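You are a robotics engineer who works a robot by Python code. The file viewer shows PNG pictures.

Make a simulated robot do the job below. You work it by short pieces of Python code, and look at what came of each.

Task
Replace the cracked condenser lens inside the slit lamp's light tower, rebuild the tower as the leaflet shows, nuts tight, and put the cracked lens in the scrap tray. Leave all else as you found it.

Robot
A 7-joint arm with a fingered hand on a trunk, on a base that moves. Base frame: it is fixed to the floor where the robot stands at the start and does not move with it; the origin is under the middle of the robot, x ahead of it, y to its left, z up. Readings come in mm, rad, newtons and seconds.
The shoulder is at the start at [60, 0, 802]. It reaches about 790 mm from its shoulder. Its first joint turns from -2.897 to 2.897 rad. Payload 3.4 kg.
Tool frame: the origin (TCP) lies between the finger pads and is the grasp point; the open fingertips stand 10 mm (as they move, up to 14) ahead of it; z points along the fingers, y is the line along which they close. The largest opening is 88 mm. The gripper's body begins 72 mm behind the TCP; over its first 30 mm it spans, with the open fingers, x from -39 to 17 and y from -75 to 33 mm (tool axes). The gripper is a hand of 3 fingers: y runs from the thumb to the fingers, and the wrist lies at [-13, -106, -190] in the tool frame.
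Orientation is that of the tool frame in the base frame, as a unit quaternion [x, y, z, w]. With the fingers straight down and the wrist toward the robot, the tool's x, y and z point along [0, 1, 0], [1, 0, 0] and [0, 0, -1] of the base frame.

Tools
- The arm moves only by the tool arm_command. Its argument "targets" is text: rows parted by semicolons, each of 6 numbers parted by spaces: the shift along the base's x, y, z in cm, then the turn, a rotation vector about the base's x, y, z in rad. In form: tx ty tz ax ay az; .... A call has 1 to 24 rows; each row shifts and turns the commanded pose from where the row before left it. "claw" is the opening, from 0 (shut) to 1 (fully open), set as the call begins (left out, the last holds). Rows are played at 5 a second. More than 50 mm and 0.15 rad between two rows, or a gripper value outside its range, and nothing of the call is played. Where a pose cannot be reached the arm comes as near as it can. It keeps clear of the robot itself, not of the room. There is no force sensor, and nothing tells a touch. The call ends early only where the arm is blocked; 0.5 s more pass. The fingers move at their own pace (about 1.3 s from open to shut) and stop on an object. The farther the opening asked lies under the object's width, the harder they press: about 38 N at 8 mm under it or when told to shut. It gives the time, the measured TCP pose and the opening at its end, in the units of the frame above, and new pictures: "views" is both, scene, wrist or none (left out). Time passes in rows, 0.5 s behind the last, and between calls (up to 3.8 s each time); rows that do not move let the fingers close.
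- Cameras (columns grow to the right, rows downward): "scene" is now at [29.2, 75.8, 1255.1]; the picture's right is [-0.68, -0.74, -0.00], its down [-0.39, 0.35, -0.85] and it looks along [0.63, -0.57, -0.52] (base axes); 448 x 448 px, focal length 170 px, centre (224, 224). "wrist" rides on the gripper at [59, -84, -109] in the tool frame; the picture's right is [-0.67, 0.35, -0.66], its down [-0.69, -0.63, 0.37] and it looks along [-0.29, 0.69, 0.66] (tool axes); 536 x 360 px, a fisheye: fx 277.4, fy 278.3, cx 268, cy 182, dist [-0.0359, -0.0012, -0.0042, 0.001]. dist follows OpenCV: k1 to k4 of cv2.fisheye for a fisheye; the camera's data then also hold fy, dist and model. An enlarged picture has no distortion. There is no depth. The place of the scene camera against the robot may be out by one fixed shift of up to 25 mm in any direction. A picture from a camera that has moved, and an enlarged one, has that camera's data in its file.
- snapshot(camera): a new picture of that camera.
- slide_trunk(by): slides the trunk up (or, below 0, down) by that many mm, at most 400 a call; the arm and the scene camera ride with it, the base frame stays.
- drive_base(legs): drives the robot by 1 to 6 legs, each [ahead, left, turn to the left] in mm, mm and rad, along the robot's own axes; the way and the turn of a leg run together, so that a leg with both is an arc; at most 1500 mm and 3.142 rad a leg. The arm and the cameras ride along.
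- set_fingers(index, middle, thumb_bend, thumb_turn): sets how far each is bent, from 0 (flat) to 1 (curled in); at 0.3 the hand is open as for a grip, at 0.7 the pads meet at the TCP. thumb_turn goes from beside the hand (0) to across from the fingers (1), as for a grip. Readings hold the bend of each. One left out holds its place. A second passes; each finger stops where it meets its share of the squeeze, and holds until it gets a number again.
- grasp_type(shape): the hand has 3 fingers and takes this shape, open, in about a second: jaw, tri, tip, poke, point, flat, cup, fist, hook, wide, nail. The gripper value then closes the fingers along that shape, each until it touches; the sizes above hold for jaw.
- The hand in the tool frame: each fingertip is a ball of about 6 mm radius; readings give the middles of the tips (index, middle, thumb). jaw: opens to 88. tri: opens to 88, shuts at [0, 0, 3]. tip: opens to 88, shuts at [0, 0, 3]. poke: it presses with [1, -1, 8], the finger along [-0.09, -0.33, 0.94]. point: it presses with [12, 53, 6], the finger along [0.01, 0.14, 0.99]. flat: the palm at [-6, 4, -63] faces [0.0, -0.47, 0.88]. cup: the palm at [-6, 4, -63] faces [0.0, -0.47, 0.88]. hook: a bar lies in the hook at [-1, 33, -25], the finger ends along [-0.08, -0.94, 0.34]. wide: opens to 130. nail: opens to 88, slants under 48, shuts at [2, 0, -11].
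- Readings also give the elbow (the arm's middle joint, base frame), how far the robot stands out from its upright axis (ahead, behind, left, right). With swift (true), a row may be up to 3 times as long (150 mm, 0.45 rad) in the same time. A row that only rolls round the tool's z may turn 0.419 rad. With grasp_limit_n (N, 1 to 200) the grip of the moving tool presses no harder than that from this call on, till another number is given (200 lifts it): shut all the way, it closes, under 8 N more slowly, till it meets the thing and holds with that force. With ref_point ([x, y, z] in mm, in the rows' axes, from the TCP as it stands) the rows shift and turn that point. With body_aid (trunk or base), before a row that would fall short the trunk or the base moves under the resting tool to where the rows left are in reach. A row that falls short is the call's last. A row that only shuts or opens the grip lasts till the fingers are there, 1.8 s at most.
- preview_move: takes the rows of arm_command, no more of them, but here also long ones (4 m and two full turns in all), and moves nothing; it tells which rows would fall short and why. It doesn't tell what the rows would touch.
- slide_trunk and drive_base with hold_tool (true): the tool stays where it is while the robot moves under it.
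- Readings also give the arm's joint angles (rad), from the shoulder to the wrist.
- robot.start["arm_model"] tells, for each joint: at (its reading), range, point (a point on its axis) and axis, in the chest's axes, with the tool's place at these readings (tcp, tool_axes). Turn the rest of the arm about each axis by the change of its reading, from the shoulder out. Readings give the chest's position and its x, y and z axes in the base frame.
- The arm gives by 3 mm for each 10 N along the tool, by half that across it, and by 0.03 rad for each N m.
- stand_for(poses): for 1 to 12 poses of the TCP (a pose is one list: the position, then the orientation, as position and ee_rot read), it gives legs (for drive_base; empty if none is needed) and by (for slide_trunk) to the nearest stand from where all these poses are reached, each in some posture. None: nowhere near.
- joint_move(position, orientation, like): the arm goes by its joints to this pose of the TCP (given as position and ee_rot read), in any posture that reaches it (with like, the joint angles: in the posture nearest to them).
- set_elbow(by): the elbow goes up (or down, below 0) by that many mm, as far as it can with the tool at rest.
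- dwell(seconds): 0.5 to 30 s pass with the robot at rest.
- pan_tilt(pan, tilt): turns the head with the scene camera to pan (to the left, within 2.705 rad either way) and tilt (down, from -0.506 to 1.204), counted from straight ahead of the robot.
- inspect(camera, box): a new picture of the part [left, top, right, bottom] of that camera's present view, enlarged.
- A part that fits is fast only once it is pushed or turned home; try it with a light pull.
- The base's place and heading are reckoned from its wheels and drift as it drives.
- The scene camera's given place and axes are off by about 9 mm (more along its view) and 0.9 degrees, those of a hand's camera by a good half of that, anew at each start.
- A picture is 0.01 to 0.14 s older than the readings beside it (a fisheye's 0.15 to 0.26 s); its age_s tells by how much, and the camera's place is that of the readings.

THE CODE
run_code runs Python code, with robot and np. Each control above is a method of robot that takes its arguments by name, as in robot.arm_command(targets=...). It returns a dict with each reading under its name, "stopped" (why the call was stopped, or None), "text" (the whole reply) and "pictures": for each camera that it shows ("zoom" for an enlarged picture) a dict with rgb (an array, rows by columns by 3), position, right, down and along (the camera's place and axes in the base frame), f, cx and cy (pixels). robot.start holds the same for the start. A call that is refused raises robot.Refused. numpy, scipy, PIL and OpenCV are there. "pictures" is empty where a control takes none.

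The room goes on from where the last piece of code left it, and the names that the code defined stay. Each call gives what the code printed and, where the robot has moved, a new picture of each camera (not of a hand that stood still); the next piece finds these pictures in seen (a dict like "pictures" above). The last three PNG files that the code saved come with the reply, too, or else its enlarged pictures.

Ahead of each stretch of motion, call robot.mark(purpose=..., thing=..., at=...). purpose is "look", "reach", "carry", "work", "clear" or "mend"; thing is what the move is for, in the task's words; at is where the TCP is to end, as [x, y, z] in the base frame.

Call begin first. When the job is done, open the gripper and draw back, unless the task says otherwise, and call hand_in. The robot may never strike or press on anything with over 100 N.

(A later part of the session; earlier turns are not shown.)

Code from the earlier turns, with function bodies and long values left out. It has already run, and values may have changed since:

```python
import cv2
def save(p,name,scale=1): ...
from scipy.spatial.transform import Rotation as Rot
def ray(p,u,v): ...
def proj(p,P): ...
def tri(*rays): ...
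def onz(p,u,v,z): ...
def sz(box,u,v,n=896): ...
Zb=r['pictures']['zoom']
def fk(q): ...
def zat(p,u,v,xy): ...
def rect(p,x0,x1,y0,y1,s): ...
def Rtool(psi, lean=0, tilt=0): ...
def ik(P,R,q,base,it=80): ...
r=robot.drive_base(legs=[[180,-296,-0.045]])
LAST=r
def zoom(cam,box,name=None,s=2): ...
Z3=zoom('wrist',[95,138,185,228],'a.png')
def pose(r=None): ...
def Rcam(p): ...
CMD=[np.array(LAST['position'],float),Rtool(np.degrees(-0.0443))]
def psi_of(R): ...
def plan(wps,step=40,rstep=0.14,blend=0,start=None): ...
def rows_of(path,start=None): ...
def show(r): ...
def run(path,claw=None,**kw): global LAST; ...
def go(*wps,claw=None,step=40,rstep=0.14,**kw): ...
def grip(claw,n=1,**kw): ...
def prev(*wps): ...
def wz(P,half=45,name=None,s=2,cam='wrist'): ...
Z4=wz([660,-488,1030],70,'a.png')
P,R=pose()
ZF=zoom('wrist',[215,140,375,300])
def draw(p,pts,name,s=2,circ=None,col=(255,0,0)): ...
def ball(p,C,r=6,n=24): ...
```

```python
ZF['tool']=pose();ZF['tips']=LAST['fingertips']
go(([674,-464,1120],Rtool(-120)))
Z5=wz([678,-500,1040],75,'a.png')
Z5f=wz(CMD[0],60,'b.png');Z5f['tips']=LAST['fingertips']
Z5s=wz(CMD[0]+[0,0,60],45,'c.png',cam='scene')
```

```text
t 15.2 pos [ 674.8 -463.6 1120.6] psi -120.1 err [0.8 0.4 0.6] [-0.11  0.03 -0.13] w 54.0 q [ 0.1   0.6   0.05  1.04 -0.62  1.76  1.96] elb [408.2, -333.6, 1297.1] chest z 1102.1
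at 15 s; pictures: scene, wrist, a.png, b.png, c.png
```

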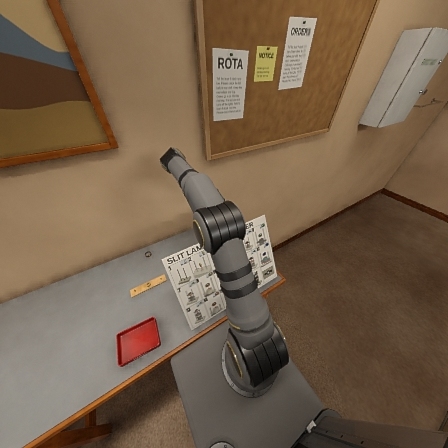

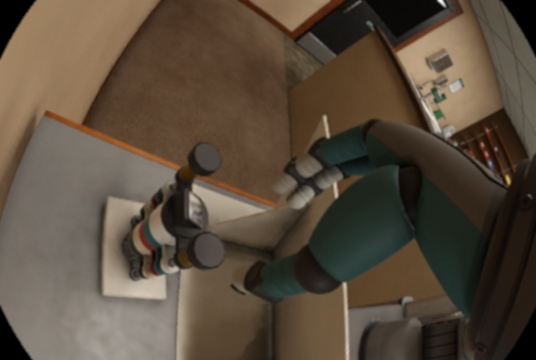

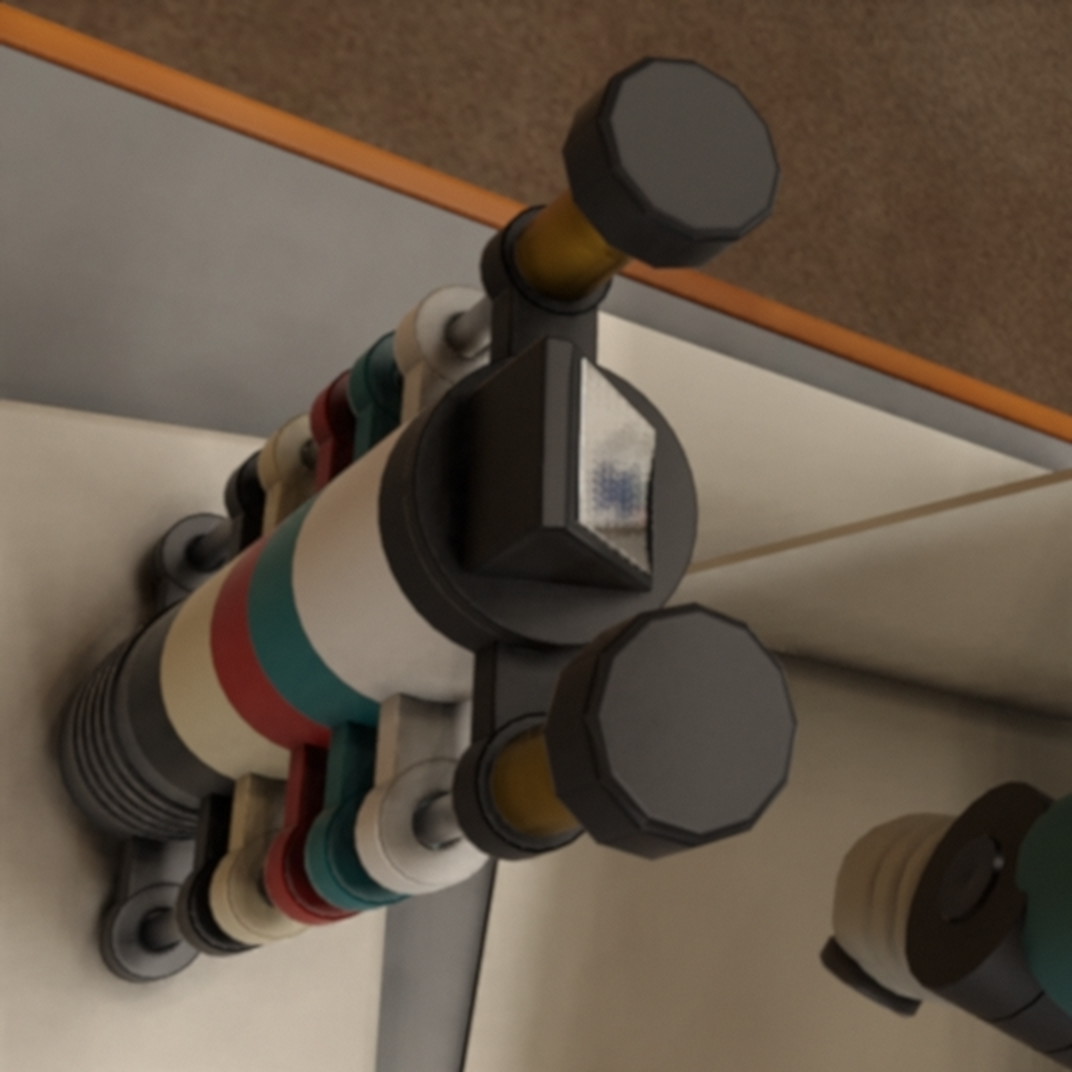

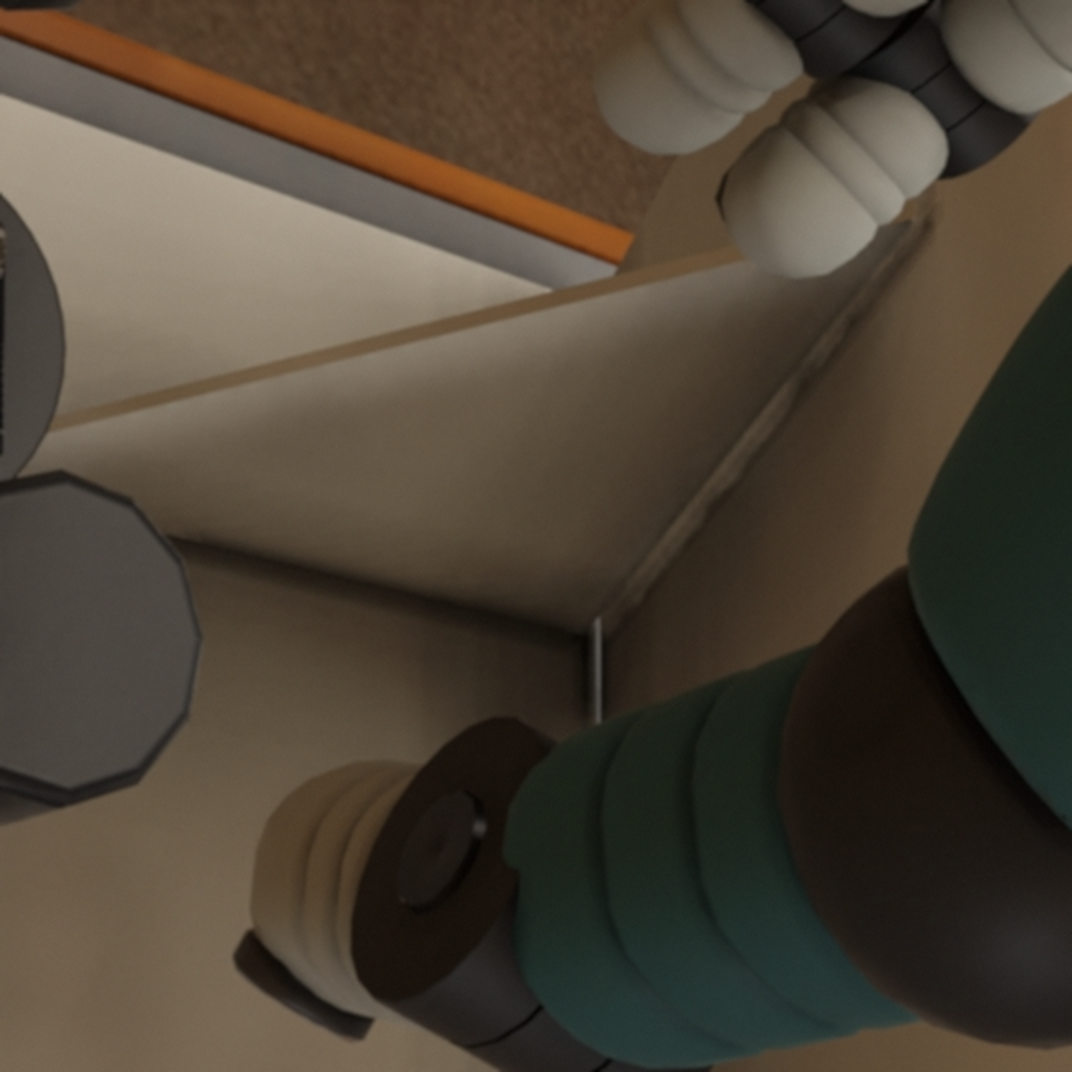

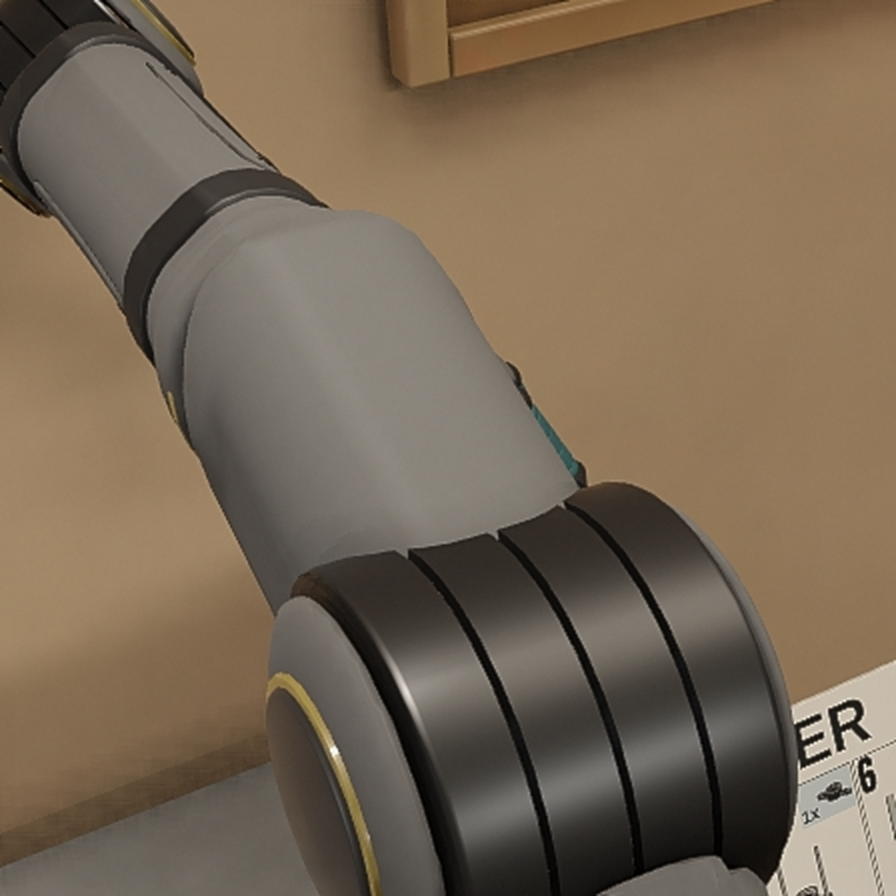

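```python
from scipy.optimize import least_squares
for z in (Z3,Z4,Z5,Z5f):
    P,R=z['tool'];print((R.T@(z['position']-P)).round(2),Rot.from_matrix(R.T@Rcam(z)).as_rotvec().round(4))
CAL=np.zeros(6)
def cal(p,c=None,e=None):
    c=CAL if c is None else c
    Rc=Rcam(p);U,_,Vt=np.linalg.svd(Rc);Rc=U@Vt
    q=dict(p);pos=p['position']+Rc@c[:3];Rn=Rc@Rot.from_rotvec(c[3:]/1000).as_matrix()
    if e is not None:
        pos=pos+e[:3];Rn=Rot.from_rotvec(e[3:]/1000).as_matrix()@Rn
    q['position']=pos;q['right'],q['down'],q['along']=Rn.T;return q
VIEWS={'3':Z3,'4':Z4,'5':Z5}
OBS={'k1':{'3':(571,255),'4':(550,360),'5':(695,722)},'k2':{'3':(908,503),'4':(922,237),'5':(692,145)},
 'mTL':{'3':(697,350),'4':(652,288),'5':(580,524)},'mTR':{'3':(790,418),'4':(761,255),'5':(583,357)},
 'mBL':{'3':(601,457),'4':(651,418),'5':(648,576)},'mBR':{'3':(697,526),'4':(756,378),'5':(655,432)},
 'e1':{'3':(300,625),'4':(250,556),'5':(158,930)}}
TIPS=[(ZF,0,(421,287)),(ZF,1,(515,378))]
def BA(tipw=1/0.7,pn=(0.3,1.0)):
    names=list(OBS);vs=list(VIEWS)
    X0=np.array([tri(*[ray(cal(VIEWS[v]),u[0]/2,u[1]/2) for v,u in OBS[n].items()])[0] for n in names])
    def res(x):
        c=x[:6];E=x[6:6+6*len(vs)].reshape(-1,6);X=x[6+6*len(vs):].reshape(-1,3)
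        cams={v:cal(VIEWS[v],c,E[i]) for i,v in enumerate(vs)}
        r=[c[:3]/3.5,c[3:]/6,(E[:,:3]/pn[0]).ravel(),(E[:,3:]/pn[1]).ravel()]
        for n,Xi in zip(names,X):
            for v,u in OBS[n].items(): r.append((proj(cams[v],Xi)[0]*2-u)/2.0)
        for z,i,u in TIPS:
            P,R=z['tool'];T=P+R@np.array(z['tips'][i]);zc=cal(z,c)
            r.append((proj(zc,T)[0]-np.array(u)/2)*np.linalg.norm(T-zc['position'])/z['f']*tipw)
        return np.concatenate(r)
    s=least_squares(res,np.r_[CAL,np.zeros(6*len(vs)),X0.ravel()])
    sd=np.sqrt(np.diag(np.linalg.inv(s.jac.T@s.jac)))
    print('cal',s.x[:6].round(2),'sd',sd[:6].round(2),'cost',round(2*s.cost,1),len(s.fun)-len(s.x))
    print('E',s.x[6:6+6*len(vs)].reshape(-1,6).round(2))
    X=s.x[6+6*len(vs):].reshape(-1,3);S=sd[6+6*len(vs):].reshape(-1,3)
    for n,a,b in zip(names,X,S):print(n,a.round(1),b.round(1))
    return s.x[:6],dict(zip(names,X))
BA(0.001);CAL,PTS=BA()
```

```text
[  59.46  -84.08 -109.6 ] [-0.7252  0.8194  2.2835]
[  59.2   -83.96 -108.26] [-0.7268  0.8192  2.2816]
[  60.18  -83.47 -109.03] [-0.7231  0.8191  2.283 ]
[  60.18  -83.47 -109.03] [-0.7231  0.8191  2.283 ]
cal [ 1.54  1.99  0.58  6.28 -0.09 -7.59] sd [2.46 1.67 2.58 3.69 3.02 3.43] cost 27.2 25
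E [[-0.    0.17 -0.01  0.63 -0.05  0.52]
 [-0.11 -0.26  0.22 -0.99  0.27 -0.21]
 [ 0.12  0.09 -0.21  0.5  -0.37 -0.04]]
k1 [ 673.7 -465.4 1061.9] [0.7 0.7 4. ]
k2 [ 679.7 -540.5 1060.6] [0.7 0.6 4. ]
mTL [ 683.7 -491.3 1047.8] [0.7 0.6 4.1]
mTR [ 685.5 -513.2 1047.6] [0.7 0.6 4.1]
mBL [ 663.7 -493.4 1028.2] [0.7 0.6 4.1]
mBR [ 665.  -514.8 1028.7] [0.7 0.5 4.1]
e1 [ 673.6 -465.5  858.3] [0.8 0.8 5.4]
cal [-4.53  4.39  6.04  5.67  1.78 -7.17] sd [0.72 0.77 1.55 3.68 2.71 3.4 ] cost 36.1 25
E [[-0.    0.13 -0.01  0.56 -0.03  0.41]
 [-0.11 -0.35  0.27 -1.29  0.25 -0.24]
 [ 0.11  0.22 -0.25  0.65 -0.43 -0.18]]
k1 [ 674.2 -465.6 1053.9] [0.6 0.6 1.1]
k2 [ 680.2 -540.6 1052.7] [0.6 0.5 1.2]
mTL [ 684.2 -491.4 1039.8] [0.6 0.5 1.3]
mTR [ 686.  -513.3 1039.6] [0.6 0.5 1.3]
mBL [ 664.2 -493.5 1020.3] [0.6 0.5 1.3]
mBR [ 665.4 -514.9 1020.8] [0.6 0.5 1.4]
e1 [ 674.  -465.8  851.1] [0.7 0.7 2.9]
at 15 s; pictures: none, as the robot has not moved
```

```python
def circ(C,r,n=48,R=None):
    t=np.linspace(0,2*np.pi,n,endpoint=False);d=r*np.stack([np.cos(t),np.sin(t),0*t],1)
    return np.array(C,float)+(d if R is None else d@R.T)
def draw(p,pts,name,s=2,col=(255,0,0),raw=False,gam=0.7):
    p=p if raw else cal(p)
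    im=(255*(p['rgb']/255.)**gam).astype(np.uint8)
    im=cv2.resize(im,None,fx=s,fy=s,interpolation=cv2.INTER_CUBIC).copy()
    if len(pts):
      for u,v in proj(p,pts):
        if abs(u)<5000 and abs(v)<5000: cv2.circle(im,(int(round(u*s*16)),int(round(v*s*16))),20,col,-1,cv2.LINE_AA,4)
    save(im,name)
P,R=ZF['tool']
draw(ZF,np.vstack([ball(cal(ZF),P+R@np.array(t)) for t in ZF['tips']]),'a.png')
K1=PTS['k1'];K2=PTS['k2'];Cn=(K1+K2)/2
def at(P,z): return np.array([P[0],P[1],z],float)
pts=np.vstack([circ(K1,12.5),circ(K1-[0,0,11],12.5),circ(K2,12.5),circ(K2-[0,0,11],12.5)]+[circ(at(Cn,z),20) for z in (1017,1008,978,958,941)])
draw(Z5,pts,'b.png');draw(Z3,pts,'c.png')
print(np.linalg.norm(K1-K2),np.degrees(np.arctan2(K2[0]-K1[0],K1[1]-K2[1])))
```

```text
75.25937866663347 4.521440667937982
at 15 s; pictures: a.png, b.png, c.png
```

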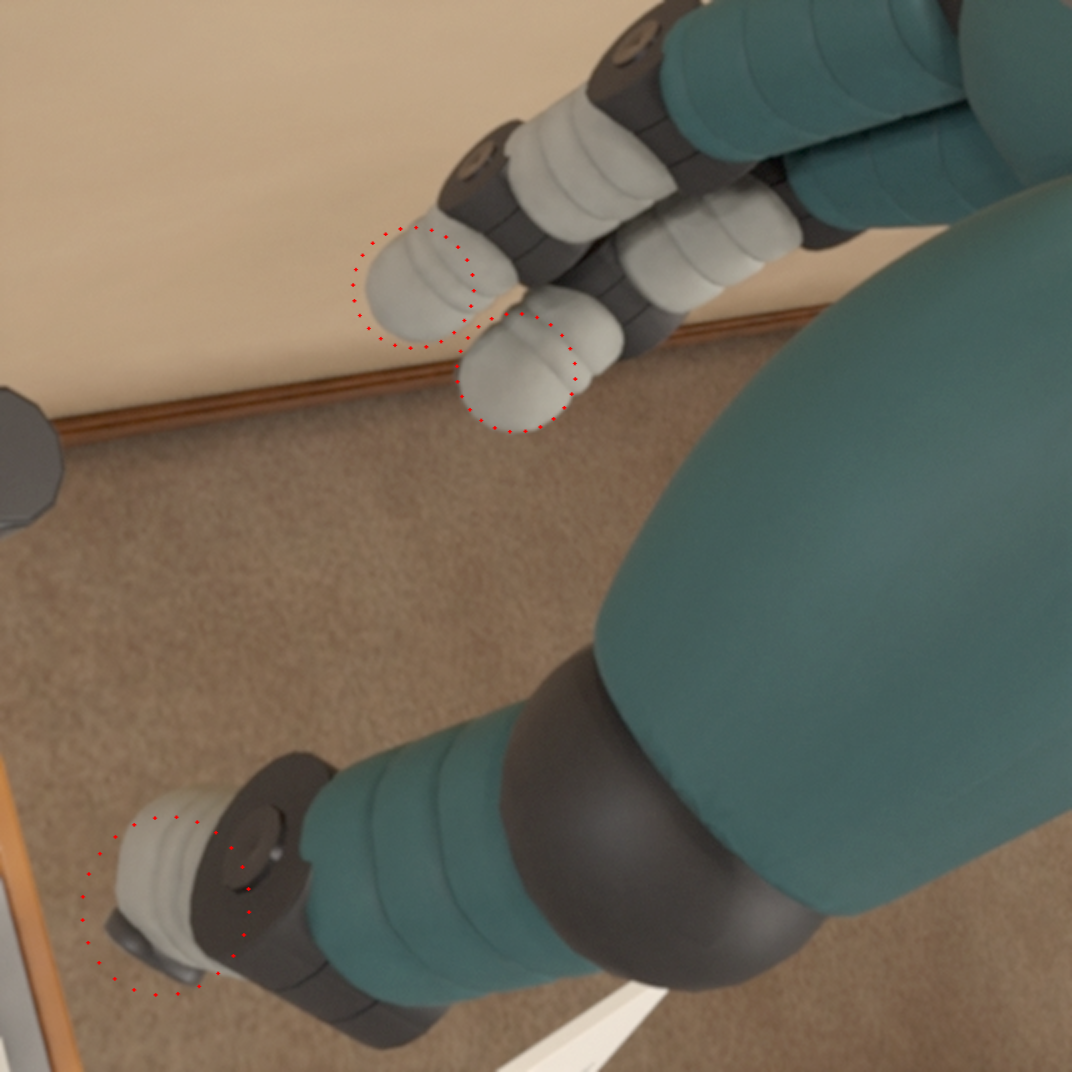

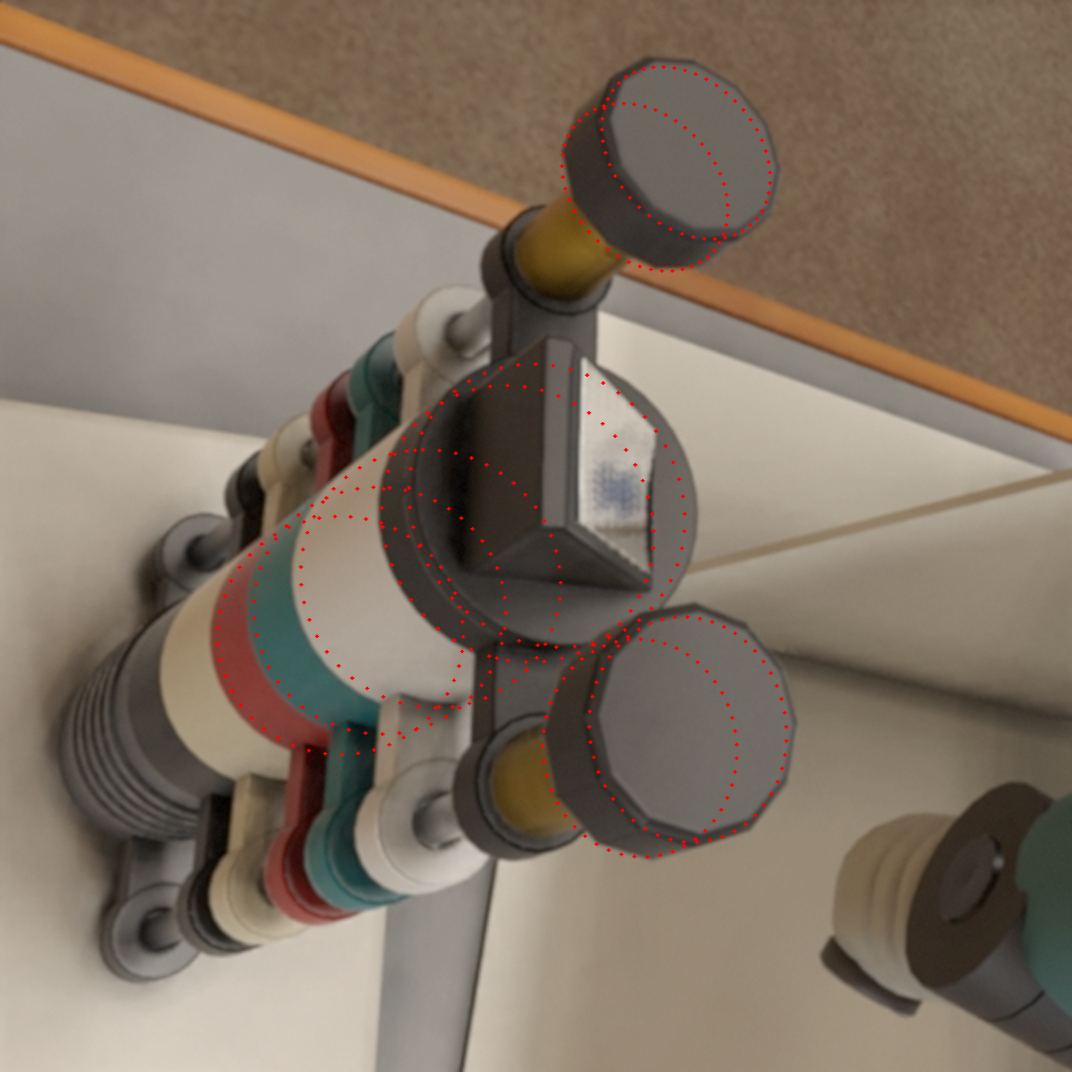

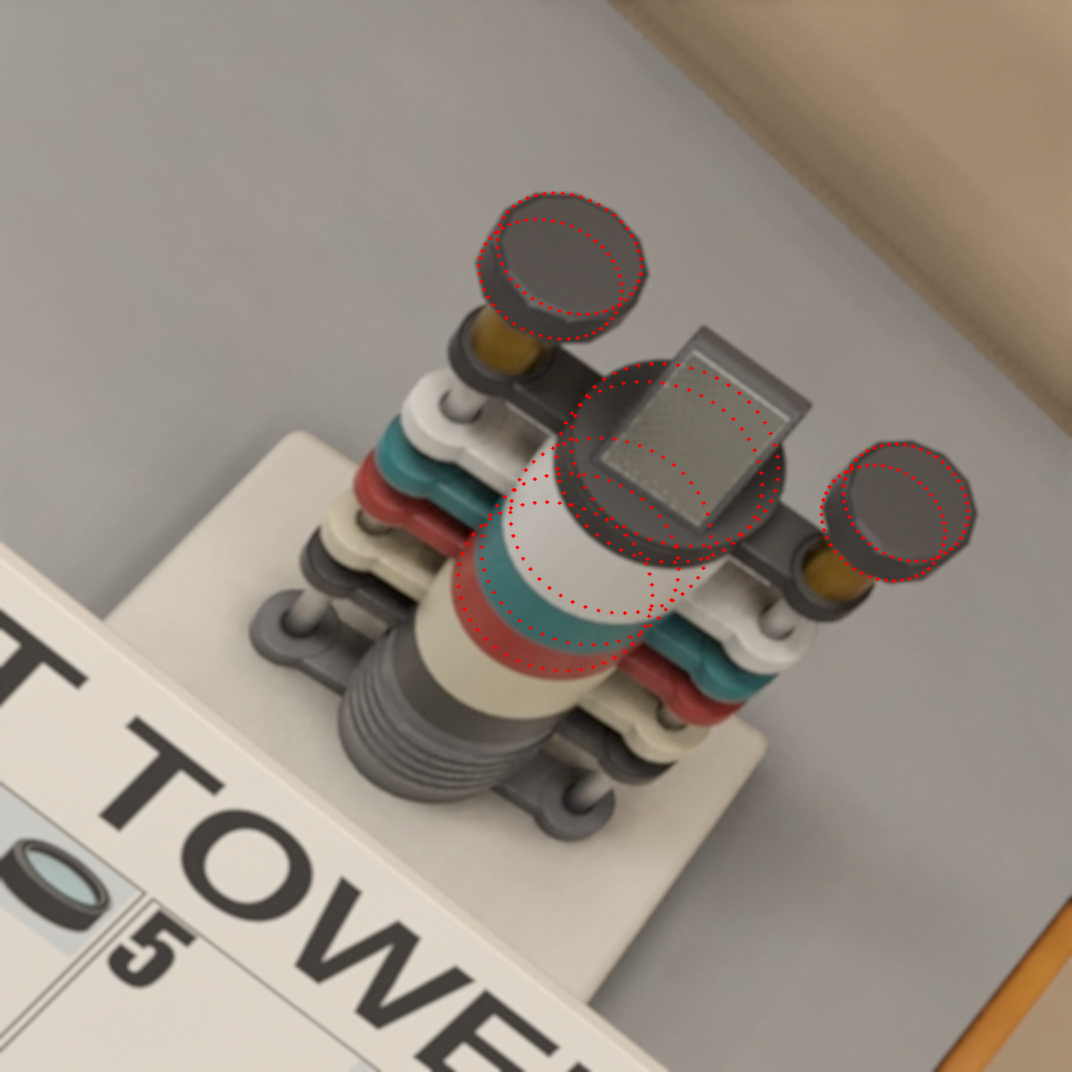

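```python
OFF=np.array([0.8,0.6,0.3])
CMD[0]=CMD[0]+OFF   # the commanded pose was first taken from a noisy reading
go((at(K1,1075),Rtool(-120)),(at(K1,1053),Rtool(-120),12),claw=0.52)
Z6=wz(at(K1,1053),70);Z6['tips']=LAST['fingertips']
P,R=pose()
draw(Z6,np.vstack([circ(K1,13),circ(K1-[0,0,11],13),circ(K2,13)]+[ball(cal(Z6),P+R@np.array(t)) for t in Z6['tips']]),'a.png')
```

```text
t 16.4 pos [ 674.  -466.8 1054.1] psi -120.0 err [-0.2 -1.2  1.1] [-0.11  0.03 -0.02] w 44.6 q [ 0.1   0.61  0.04  1.23 -0.61  1.59  2.06] elb [411.0, -334.2, 1293.6] chest z 1102.1
at 16 s; pictures: scene, wrist, a.png
```

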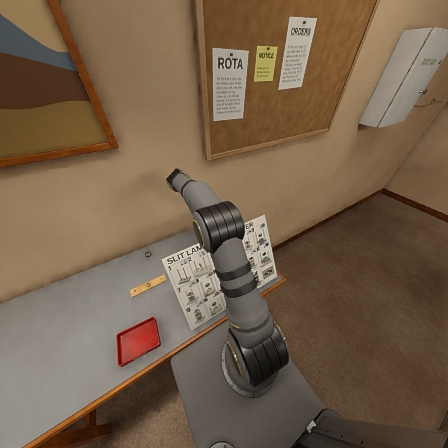

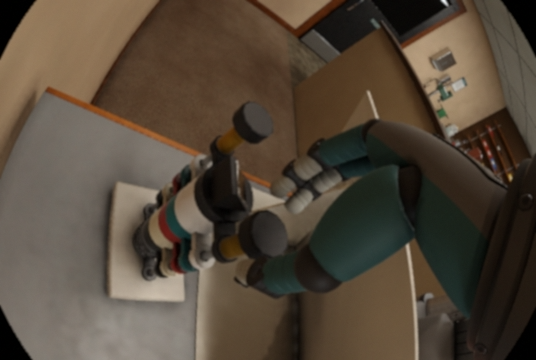

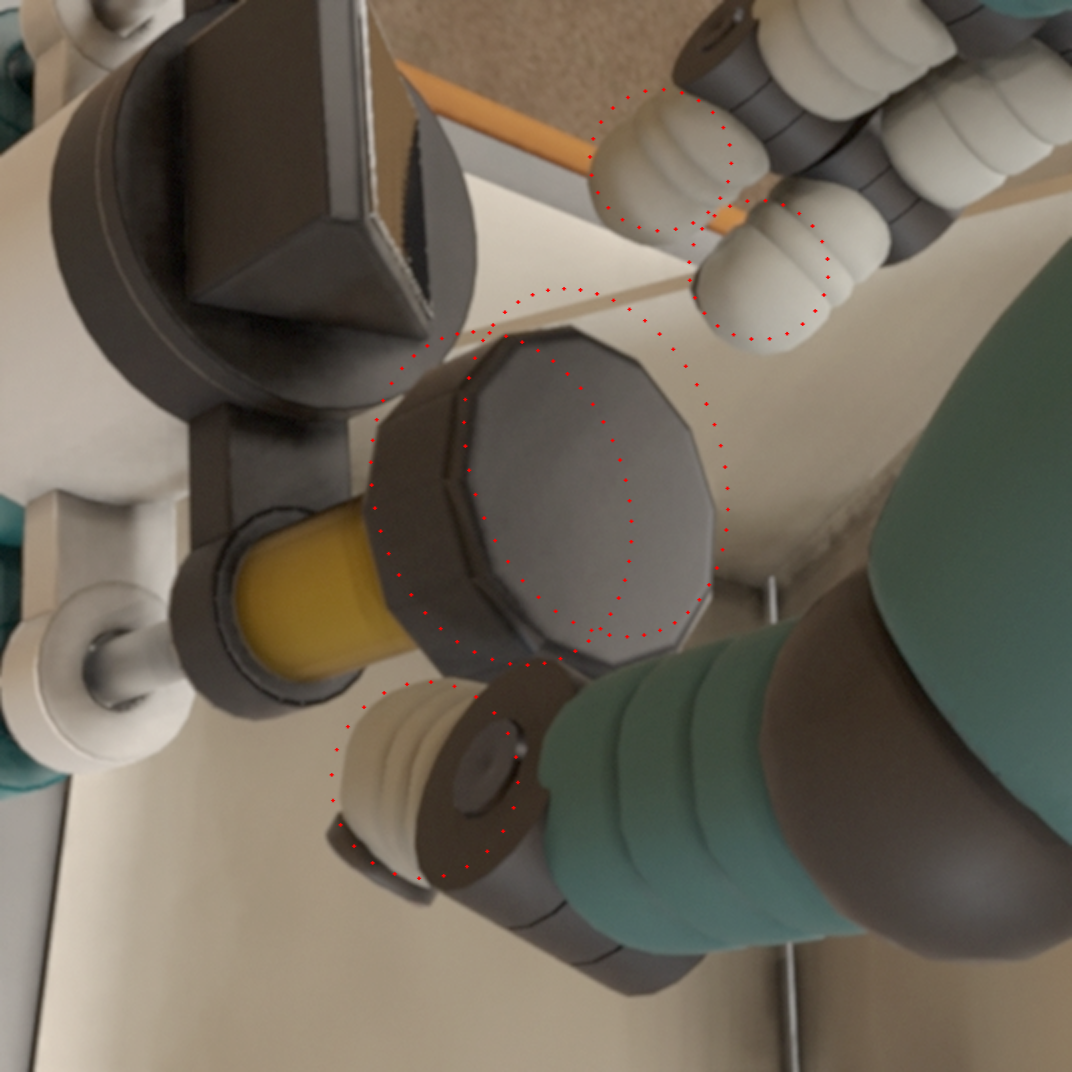

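```python
for z in (Z3,Z4,Z5,Z6):
    P,R=z['tool'];print((R.T@(z['position']-P)).round(2),Rot.from_matrix(R.T@Rcam(z)).as_rotvec().round(4))
print(Z6['tips'],LAST['bend'])
VIEWS['6']=Z6
OBS['k1']['6']=(589,493);OBS['mTL']['6']=(372,212);OBS['mBL']['6']=(431,322)
TIPS+= [(Z6,0,(659,176)),(Z6,1,(765,283))]
BA(0.001,pn=(0.5,1.5));CAL,PTS=BA(pn=(0.5,1.5))
```

```text
[  59.46  -84.08 -109.6 ] [-0.7252  0.8194  2.2835]
[  59.2   -83.96 -108.26] [-0.7268  0.8192  2.2816]
[  60.18  -83.47 -109.03] [-0.7231  0.8191  2.283 ]
[  58.98  -85.11 -108.53] [-0.7252  0.8158  2.2839]
[[4.9, 29.3, 3.3], [-8.2, 28.4, 3.0], [0.0, -28.5, 3.0]] [0.49, 0.5, 0.5, 1.0]
cal [-0.05  1.15 -0.78  1.1   0.05 -2.57] sd [2.52 1.74 2.63 3.98 3.49 3.64] cost 46.5 35
E [[ 0.07  0.18  0.07  0.57 -0.47  0.45]
 [-0.25 -0.21  0.35 -0.55  0.25 -0.3 ]
 [-0.13  0.98 -0.84  2.48  0.05 -1.22]
 [ 0.31 -0.94  0.41 -1.75 -0.29  1.23]]
k1 [ 674.5 -464.2 1058.9] [0.9 0.8 3.8]
k2 [ 680.  -540.  1057.6] [0.8 0.7 3.8]
mTL [ 684.4 -490.3 1044.3] [0.9 0.7 3.8]
mTR [ 686.  -512.4 1044.3] [0.8 0.7 3.9]
mBL [ 664.  -491.8 1025.1] [0.9 0.7 3.9]
mBR [ 665.3 -513.8 1025.2] [0.8 0.7 3.9]
e1 [ 674.6 -463.7  852.3] [1.  0.9 4.8]
cal [-4.87  2.65  3.56  0.16  1.83 -1.74] sd [0.71 0.77 1.66 3.92 3.14 3.59] cost 55.6 35
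E [[ 0.08  0.07  0.06  0.31 -0.46  0.18]
 [-0.27 -0.39  0.41 -0.95  0.29 -0.38]
 [-0.08  1.14 -0.9   2.55 -0.14 -1.33]
 [ 0.26 -0.82  0.43 -1.67 -0.24  1.11]]
k1 [ 675.2 -464.6 1052.8] [0.7 0.6 0.9]
k2 [ 680.6 -540.2 1051.6] [0.7 0.6 1. ]
mTL [ 685.  -490.6 1038.3] [0.7 0.6 1. ]
mTR [ 686.6 -512.7 1038.3] [0.7 0.6 1.1]
mBL [ 664.6 -492.1 1019.2] [0.7 0.6 1.1]
mBR [ 665.9 -514.1 1019.3] [0.7 0.6 1.1]
e1 [ 675.2 -464.2  847. ] [0.8 0.7 2.5]
at 16 s; pictures: none, as the robot has not moved
```

```python
K1=PTS['k1'].copy();K2=PTS['k2'].copy()
G1=np.array([675.0,-464.3,1051.5])
prev((G1,Rtool(-30)),(G1,Rtool(70)))
robot.mark(purpose='work',thing='left nut',at=list(G1))
go((G1,Rtool(-120)))
grip(0.0)
print(LAST['fingertips'])
Z7=wz(G1,90);Z7['tips']=LAST['fingertips'];Z7['cmd']=list(CMD)
go((G1,Rtool(-80)))
Z8=wz(G1,90);Z8['tips']=LAST['fingertips'];Z8['cmd']=list(CMD)
m=np.vstack([circ(K1,13),circ(K2,13),[PTS[k] for k in ('mTL','mTR','mBL','mBR','e1')]])
draw(Z7,m,'a.png');draw(Z8,m,'b.png')
```

```text
every row is in reach
fingertips at the last pose, as now bent (base frame): [[681.0, -436.0, 1048.0], [694.0, -442.0, 1049.0], [666.0, -492.0, 1049.0]]
t 17.4 pos [ 675.1 -465.4 1052.3] psi -120.1 err [ 0.1 -1.1  0.8] [-0.11  0.03 -0.13] w 44.6 q [ 0.13  0.62  0.08  1.23 -0.63  1.6   2.08] elb [412.4, -336.0, 1295.7] chest z 1102.6  
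t 19.3 pos [ 674.9 -465.1 1052.2] psi -120.1 err [-0.1 -0.8  0.7] [-0.11  0.03 -0.13] w 15.9 q [ 0.13  0.62  0.08  1.23 -0.63  1.6   2.08] elb [412.4, -336.0, 1295.7] chest z 1102.6  
[[5.0, 15.2, 3.1], [-9.3, 15.2, 3.5], [1.2, -16.1, 1.6]]
t 20.8 pos [ 673.6 -463.  1052.7] psi -80.1 err [-1.4  1.3  1.2] [-0.37  0.31 -0.13] w 15.2 q [ 0.2   0.34  0.14  1.66 -0.77  1.09  1.63] elb [351.7, -333.6, 1338.4] chest z 1102.6
at 21 s; pictures: scene, wrist, a.png, b.png
```

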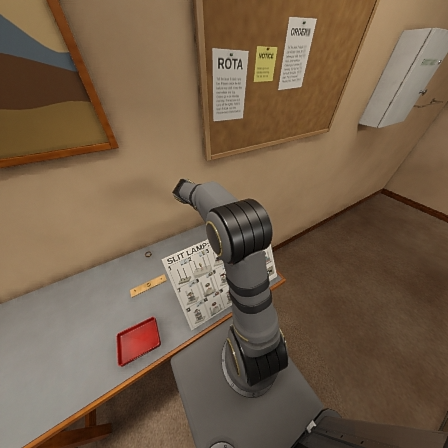

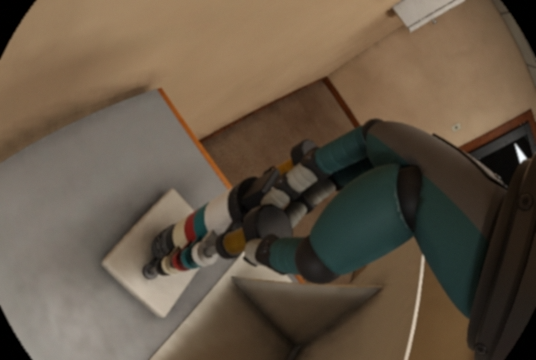

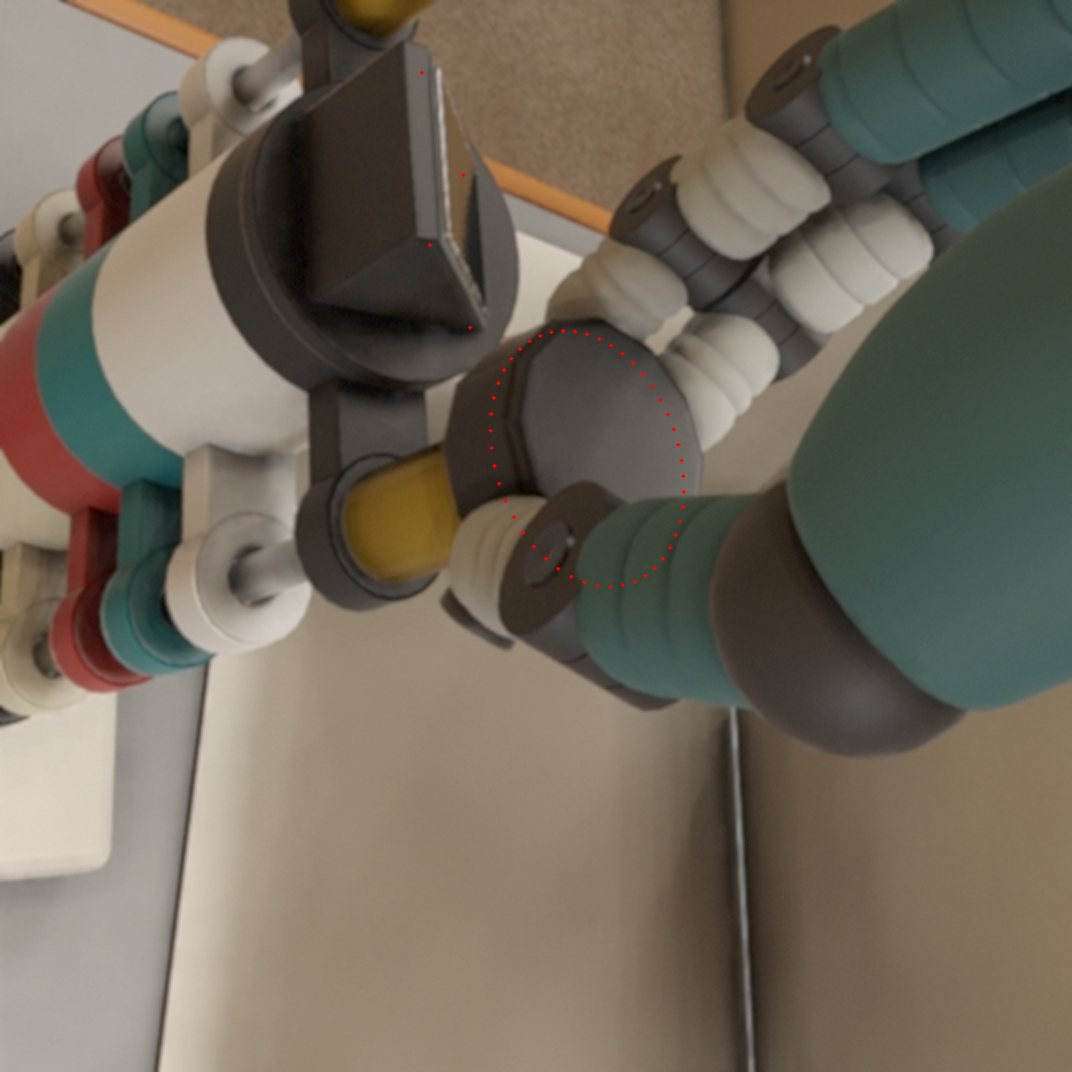

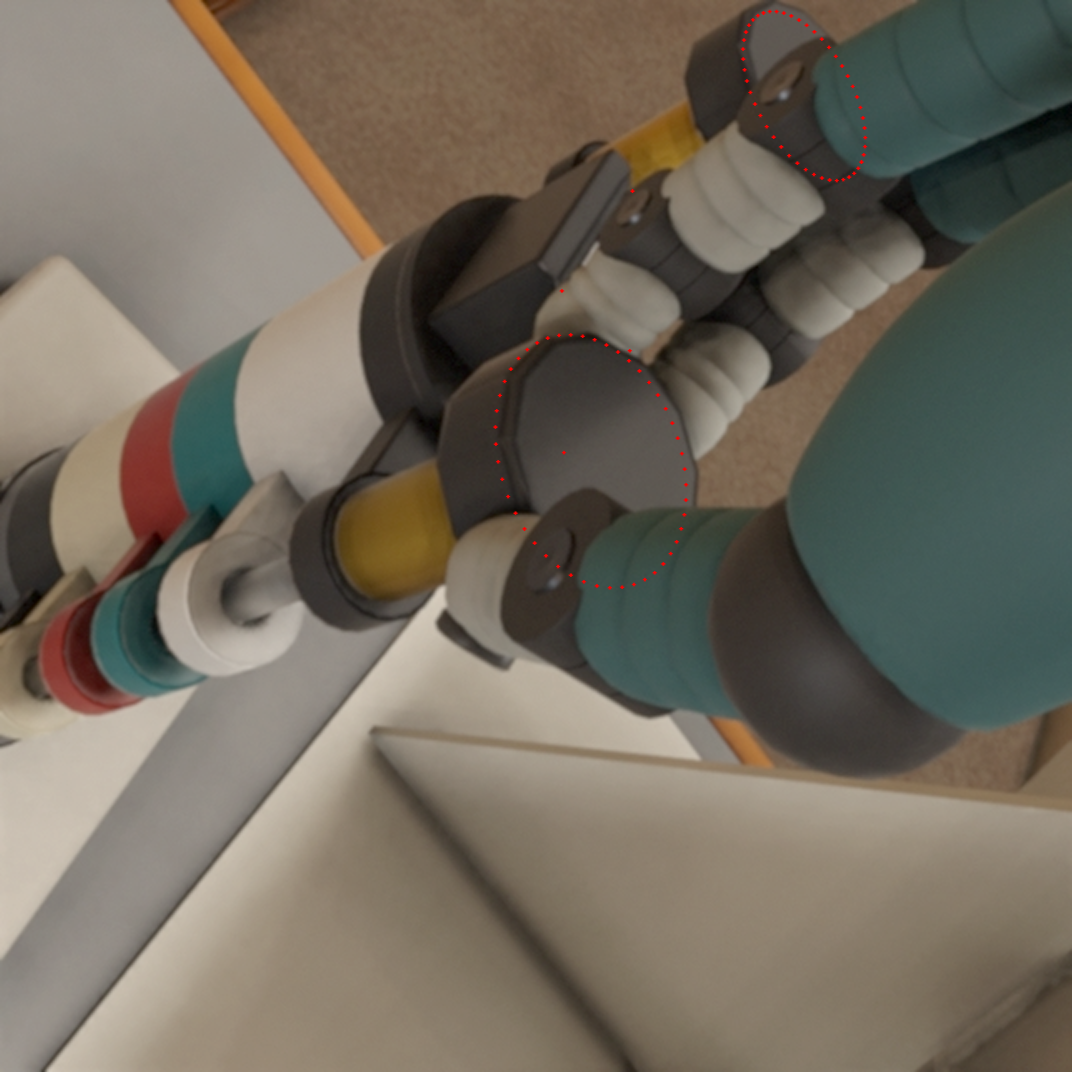

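```python
def snap(P=None,half=90):
    z=wz(CMD[0] if P is None else P,half);z['tips']=LAST['fingertips'];z['cmd']=[CMD[0].copy(),CMD[1].copy()];return z
go((G1,Rtool(-5)),(G1,Rtool(70)),rstep=0.24)
print(LAST['fingertips'])
Z9=snap()
draw(Z9,m,'a.png')
Z9s=wz(CMD[0]+[0,0,40],35,'b.png',cam='scene')
```

```text
t 23.6 pos [ 674.3 -465.3 1052.8] psi 69.7 err [-0.7 -1.   1.3] [ 0.15 -0.49 -0.28] w 15.1 q [ 0.95  0.73  0.73  1.22  0.19  1.36 -1.67] elb [357.2, -462.1, 1279.7] chest z 1102.0  
[[5.0, 15.2, 3.1], [-8.5, 14.6, 3.4], [2.3, -17.3, 1.9]]
at 24 s; pictures: scene, wrist, a.png, b.png
```

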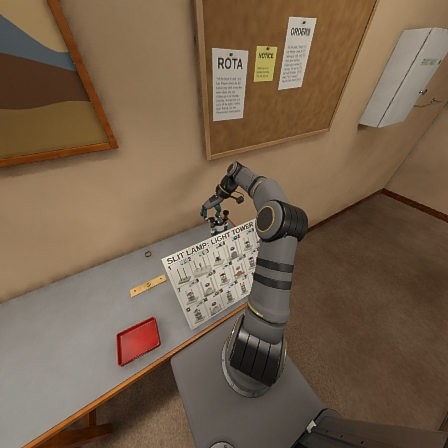

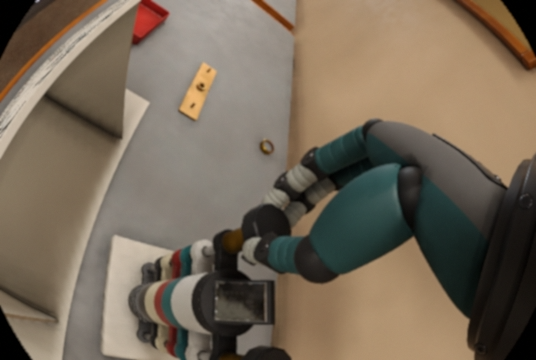

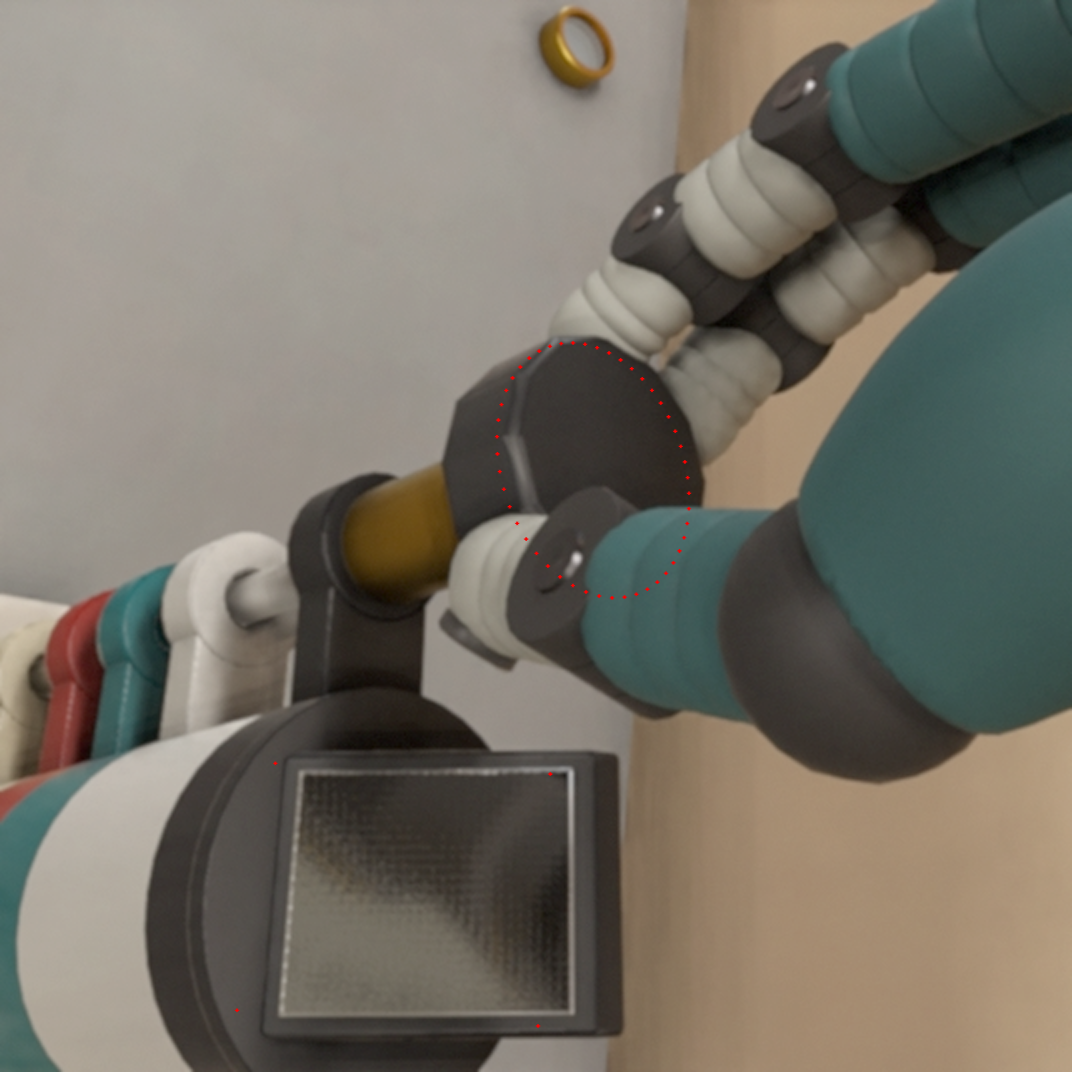

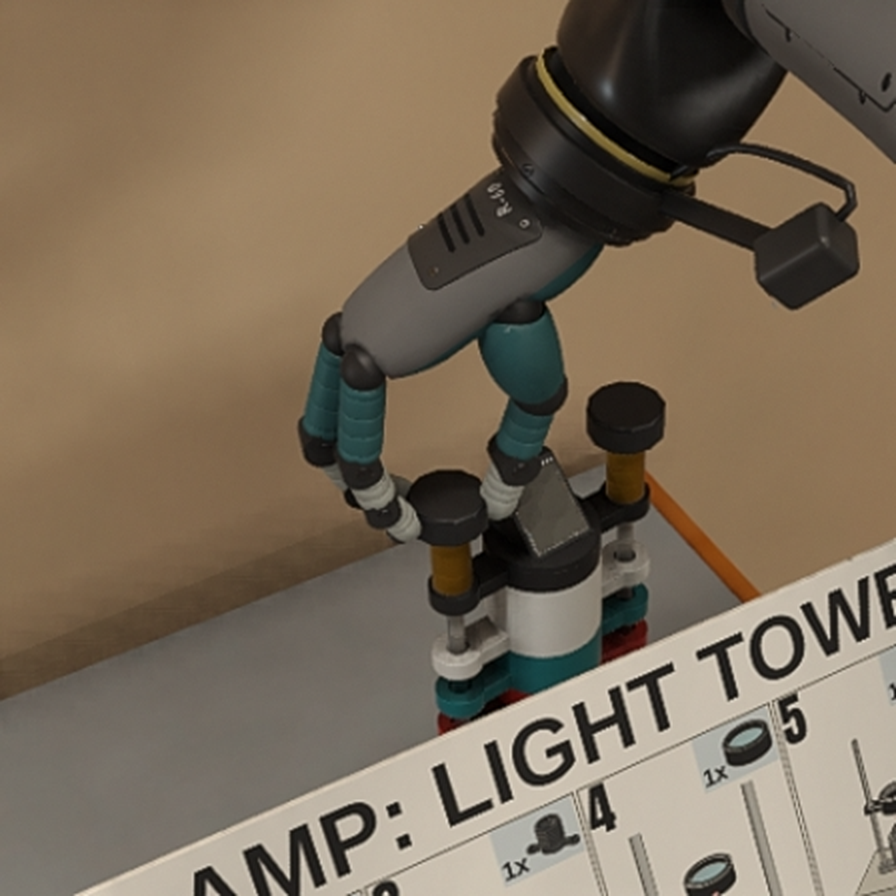

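```python
VIEWS['7']=Z7;VIEWS['9']=Z9;VIEWS['8']=Z8
OBS['mTL'].update({'7':(448,233),'9':(573,768)});OBS['mTR'].update({'7':(440,69),'9':(574,1014)})
OBS['mBL'].update({'7':(485,315),'9':(298,770)});OBS['mBR'].update({'9':(279,1016)})
OBS['k1']['7']=(609,447)
OBS['w1']={'3':(461,402),'4':(411,451),'5':(440,821),'6':(117,670),'7':(259,574),'8':(251,595),'9':(254,598)}
OBS['w2']={'3':(777,621),'5':(465,332),'7':(252,86)}
BA(0.001,pn=(0.5,2));CAL,PTS=BA(pn=(0.5,2))
K1=PTS['k1'];K2=PTS['k2']
def nutm(K,dz=0): 
    K=K+[0,0,dz];return np.vstack([circ(K-[0,0,0.5],13),circ(K-[0,0,11.5],13)])
m=np.vstack([nutm(K1),nutm(K2),[PTS[k] for k in ('mTL','mTR','mBL','mBR','e1','w1')]])
draw(Z7,m,'a.png');draw(Z9,m,'b.png')
```

```text
cal [-2.12  0.5  -2.9   5.67 10.49 -2.5 ] sd [2.38 1.42 2.38 3.69 2.52 3.27] cost 120.0 65
E [[-0.14  0.07 -0.1  -0.05  1.66  1.39]
 [-0.08 -0.47  0.35 -2.21  1.03  0.5 ]
 [-0.36  0.96 -0.79  2.16  0.51 -1.79]
 [-0.31 -0.89  0.76 -3.61  1.83  2.12]
 [ 0.73  0.55  0.01  2.25 -2.45 -0.43]
 [-0.23  0.05 -0.29  1.6   0.46 -2.41]
 [ 0.39 -0.28  0.06 -0.85 -1.01  0.81]]
k1 [ 675.8 -464.5 1061.1] [0.4 0.3 3.6]
k2 [ 681.4 -540.2 1060.5] [0.5 0.5 3.6]
mTL [ 685.7 -490.6 1046.9] [0.4 0.4 3.6]
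mTR [ 687.5 -512.2 1047.6] [0.4 0.4 3.6]
mBL [ 665.2 -492.6 1027.8] [0.4 0.3 3.6]
mBR [ 667.  -514.4 1029. ] [0.4 0.4 3.6]
e1 [ 675.4 -465.3  860.3] [0.5 0.5 4. ]
w1 [ 675.4 -464.7  991.3] [0.4 0.3 3.7]
w2 [ 681.8 -540.1  991. ] [0.5 0.5 3.7]
cal [-6.61  3.06  1.6   5.04 10.25 -1.81] sd [0.55 0.69 0.86 3.66 2.52 3.21] cost 128.9 65
E [[-0.13  0.09 -0.09 -0.06  1.51  1.52]
 [-0.05 -0.48  0.37 -2.33  0.93  0.57]
 [-0.38  0.92 -0.76  2.14  0.63 -1.73]
 [-0.3  -0.93  0.76 -3.68  1.85  2.2 ]
 [ 0.74  0.51  0.01  2.22 -2.46 -0.36]
 [-0.32  0.18 -0.34  1.82  0.69 -2.21]
 [ 0.44 -0.28  0.05 -0.85 -1.15  0.88]]
k1 [ 675.8 -464.5 1054.1] [0.4 0.3 0.7]
k2 [ 681.3 -540.2 1053.5] [0.5 0.5 0.7]
mTL [ 685.6 -490.6 1039.9] [0.4 0.3 0.7]
mTR [ 687.4 -512.2 1040.6] [0.4 0.4 0.7]
mBL [ 665.1 -492.6 1020.8] [0.4 0.3 0.7]
mBR [ 667.  -514.4 1022. ] [0.4 0.4 0.8]
e1 [ 675.4 -465.2  853. ] [0.5 0.5 1.7]
w1 [ 675.4 -464.6  984.2] [0.4 0.3 0.9]
w2 [ 681.7 -540.1  984. ] [0.5 0.5 0.9]
at 24 s; pictures: a.png, b.png
```

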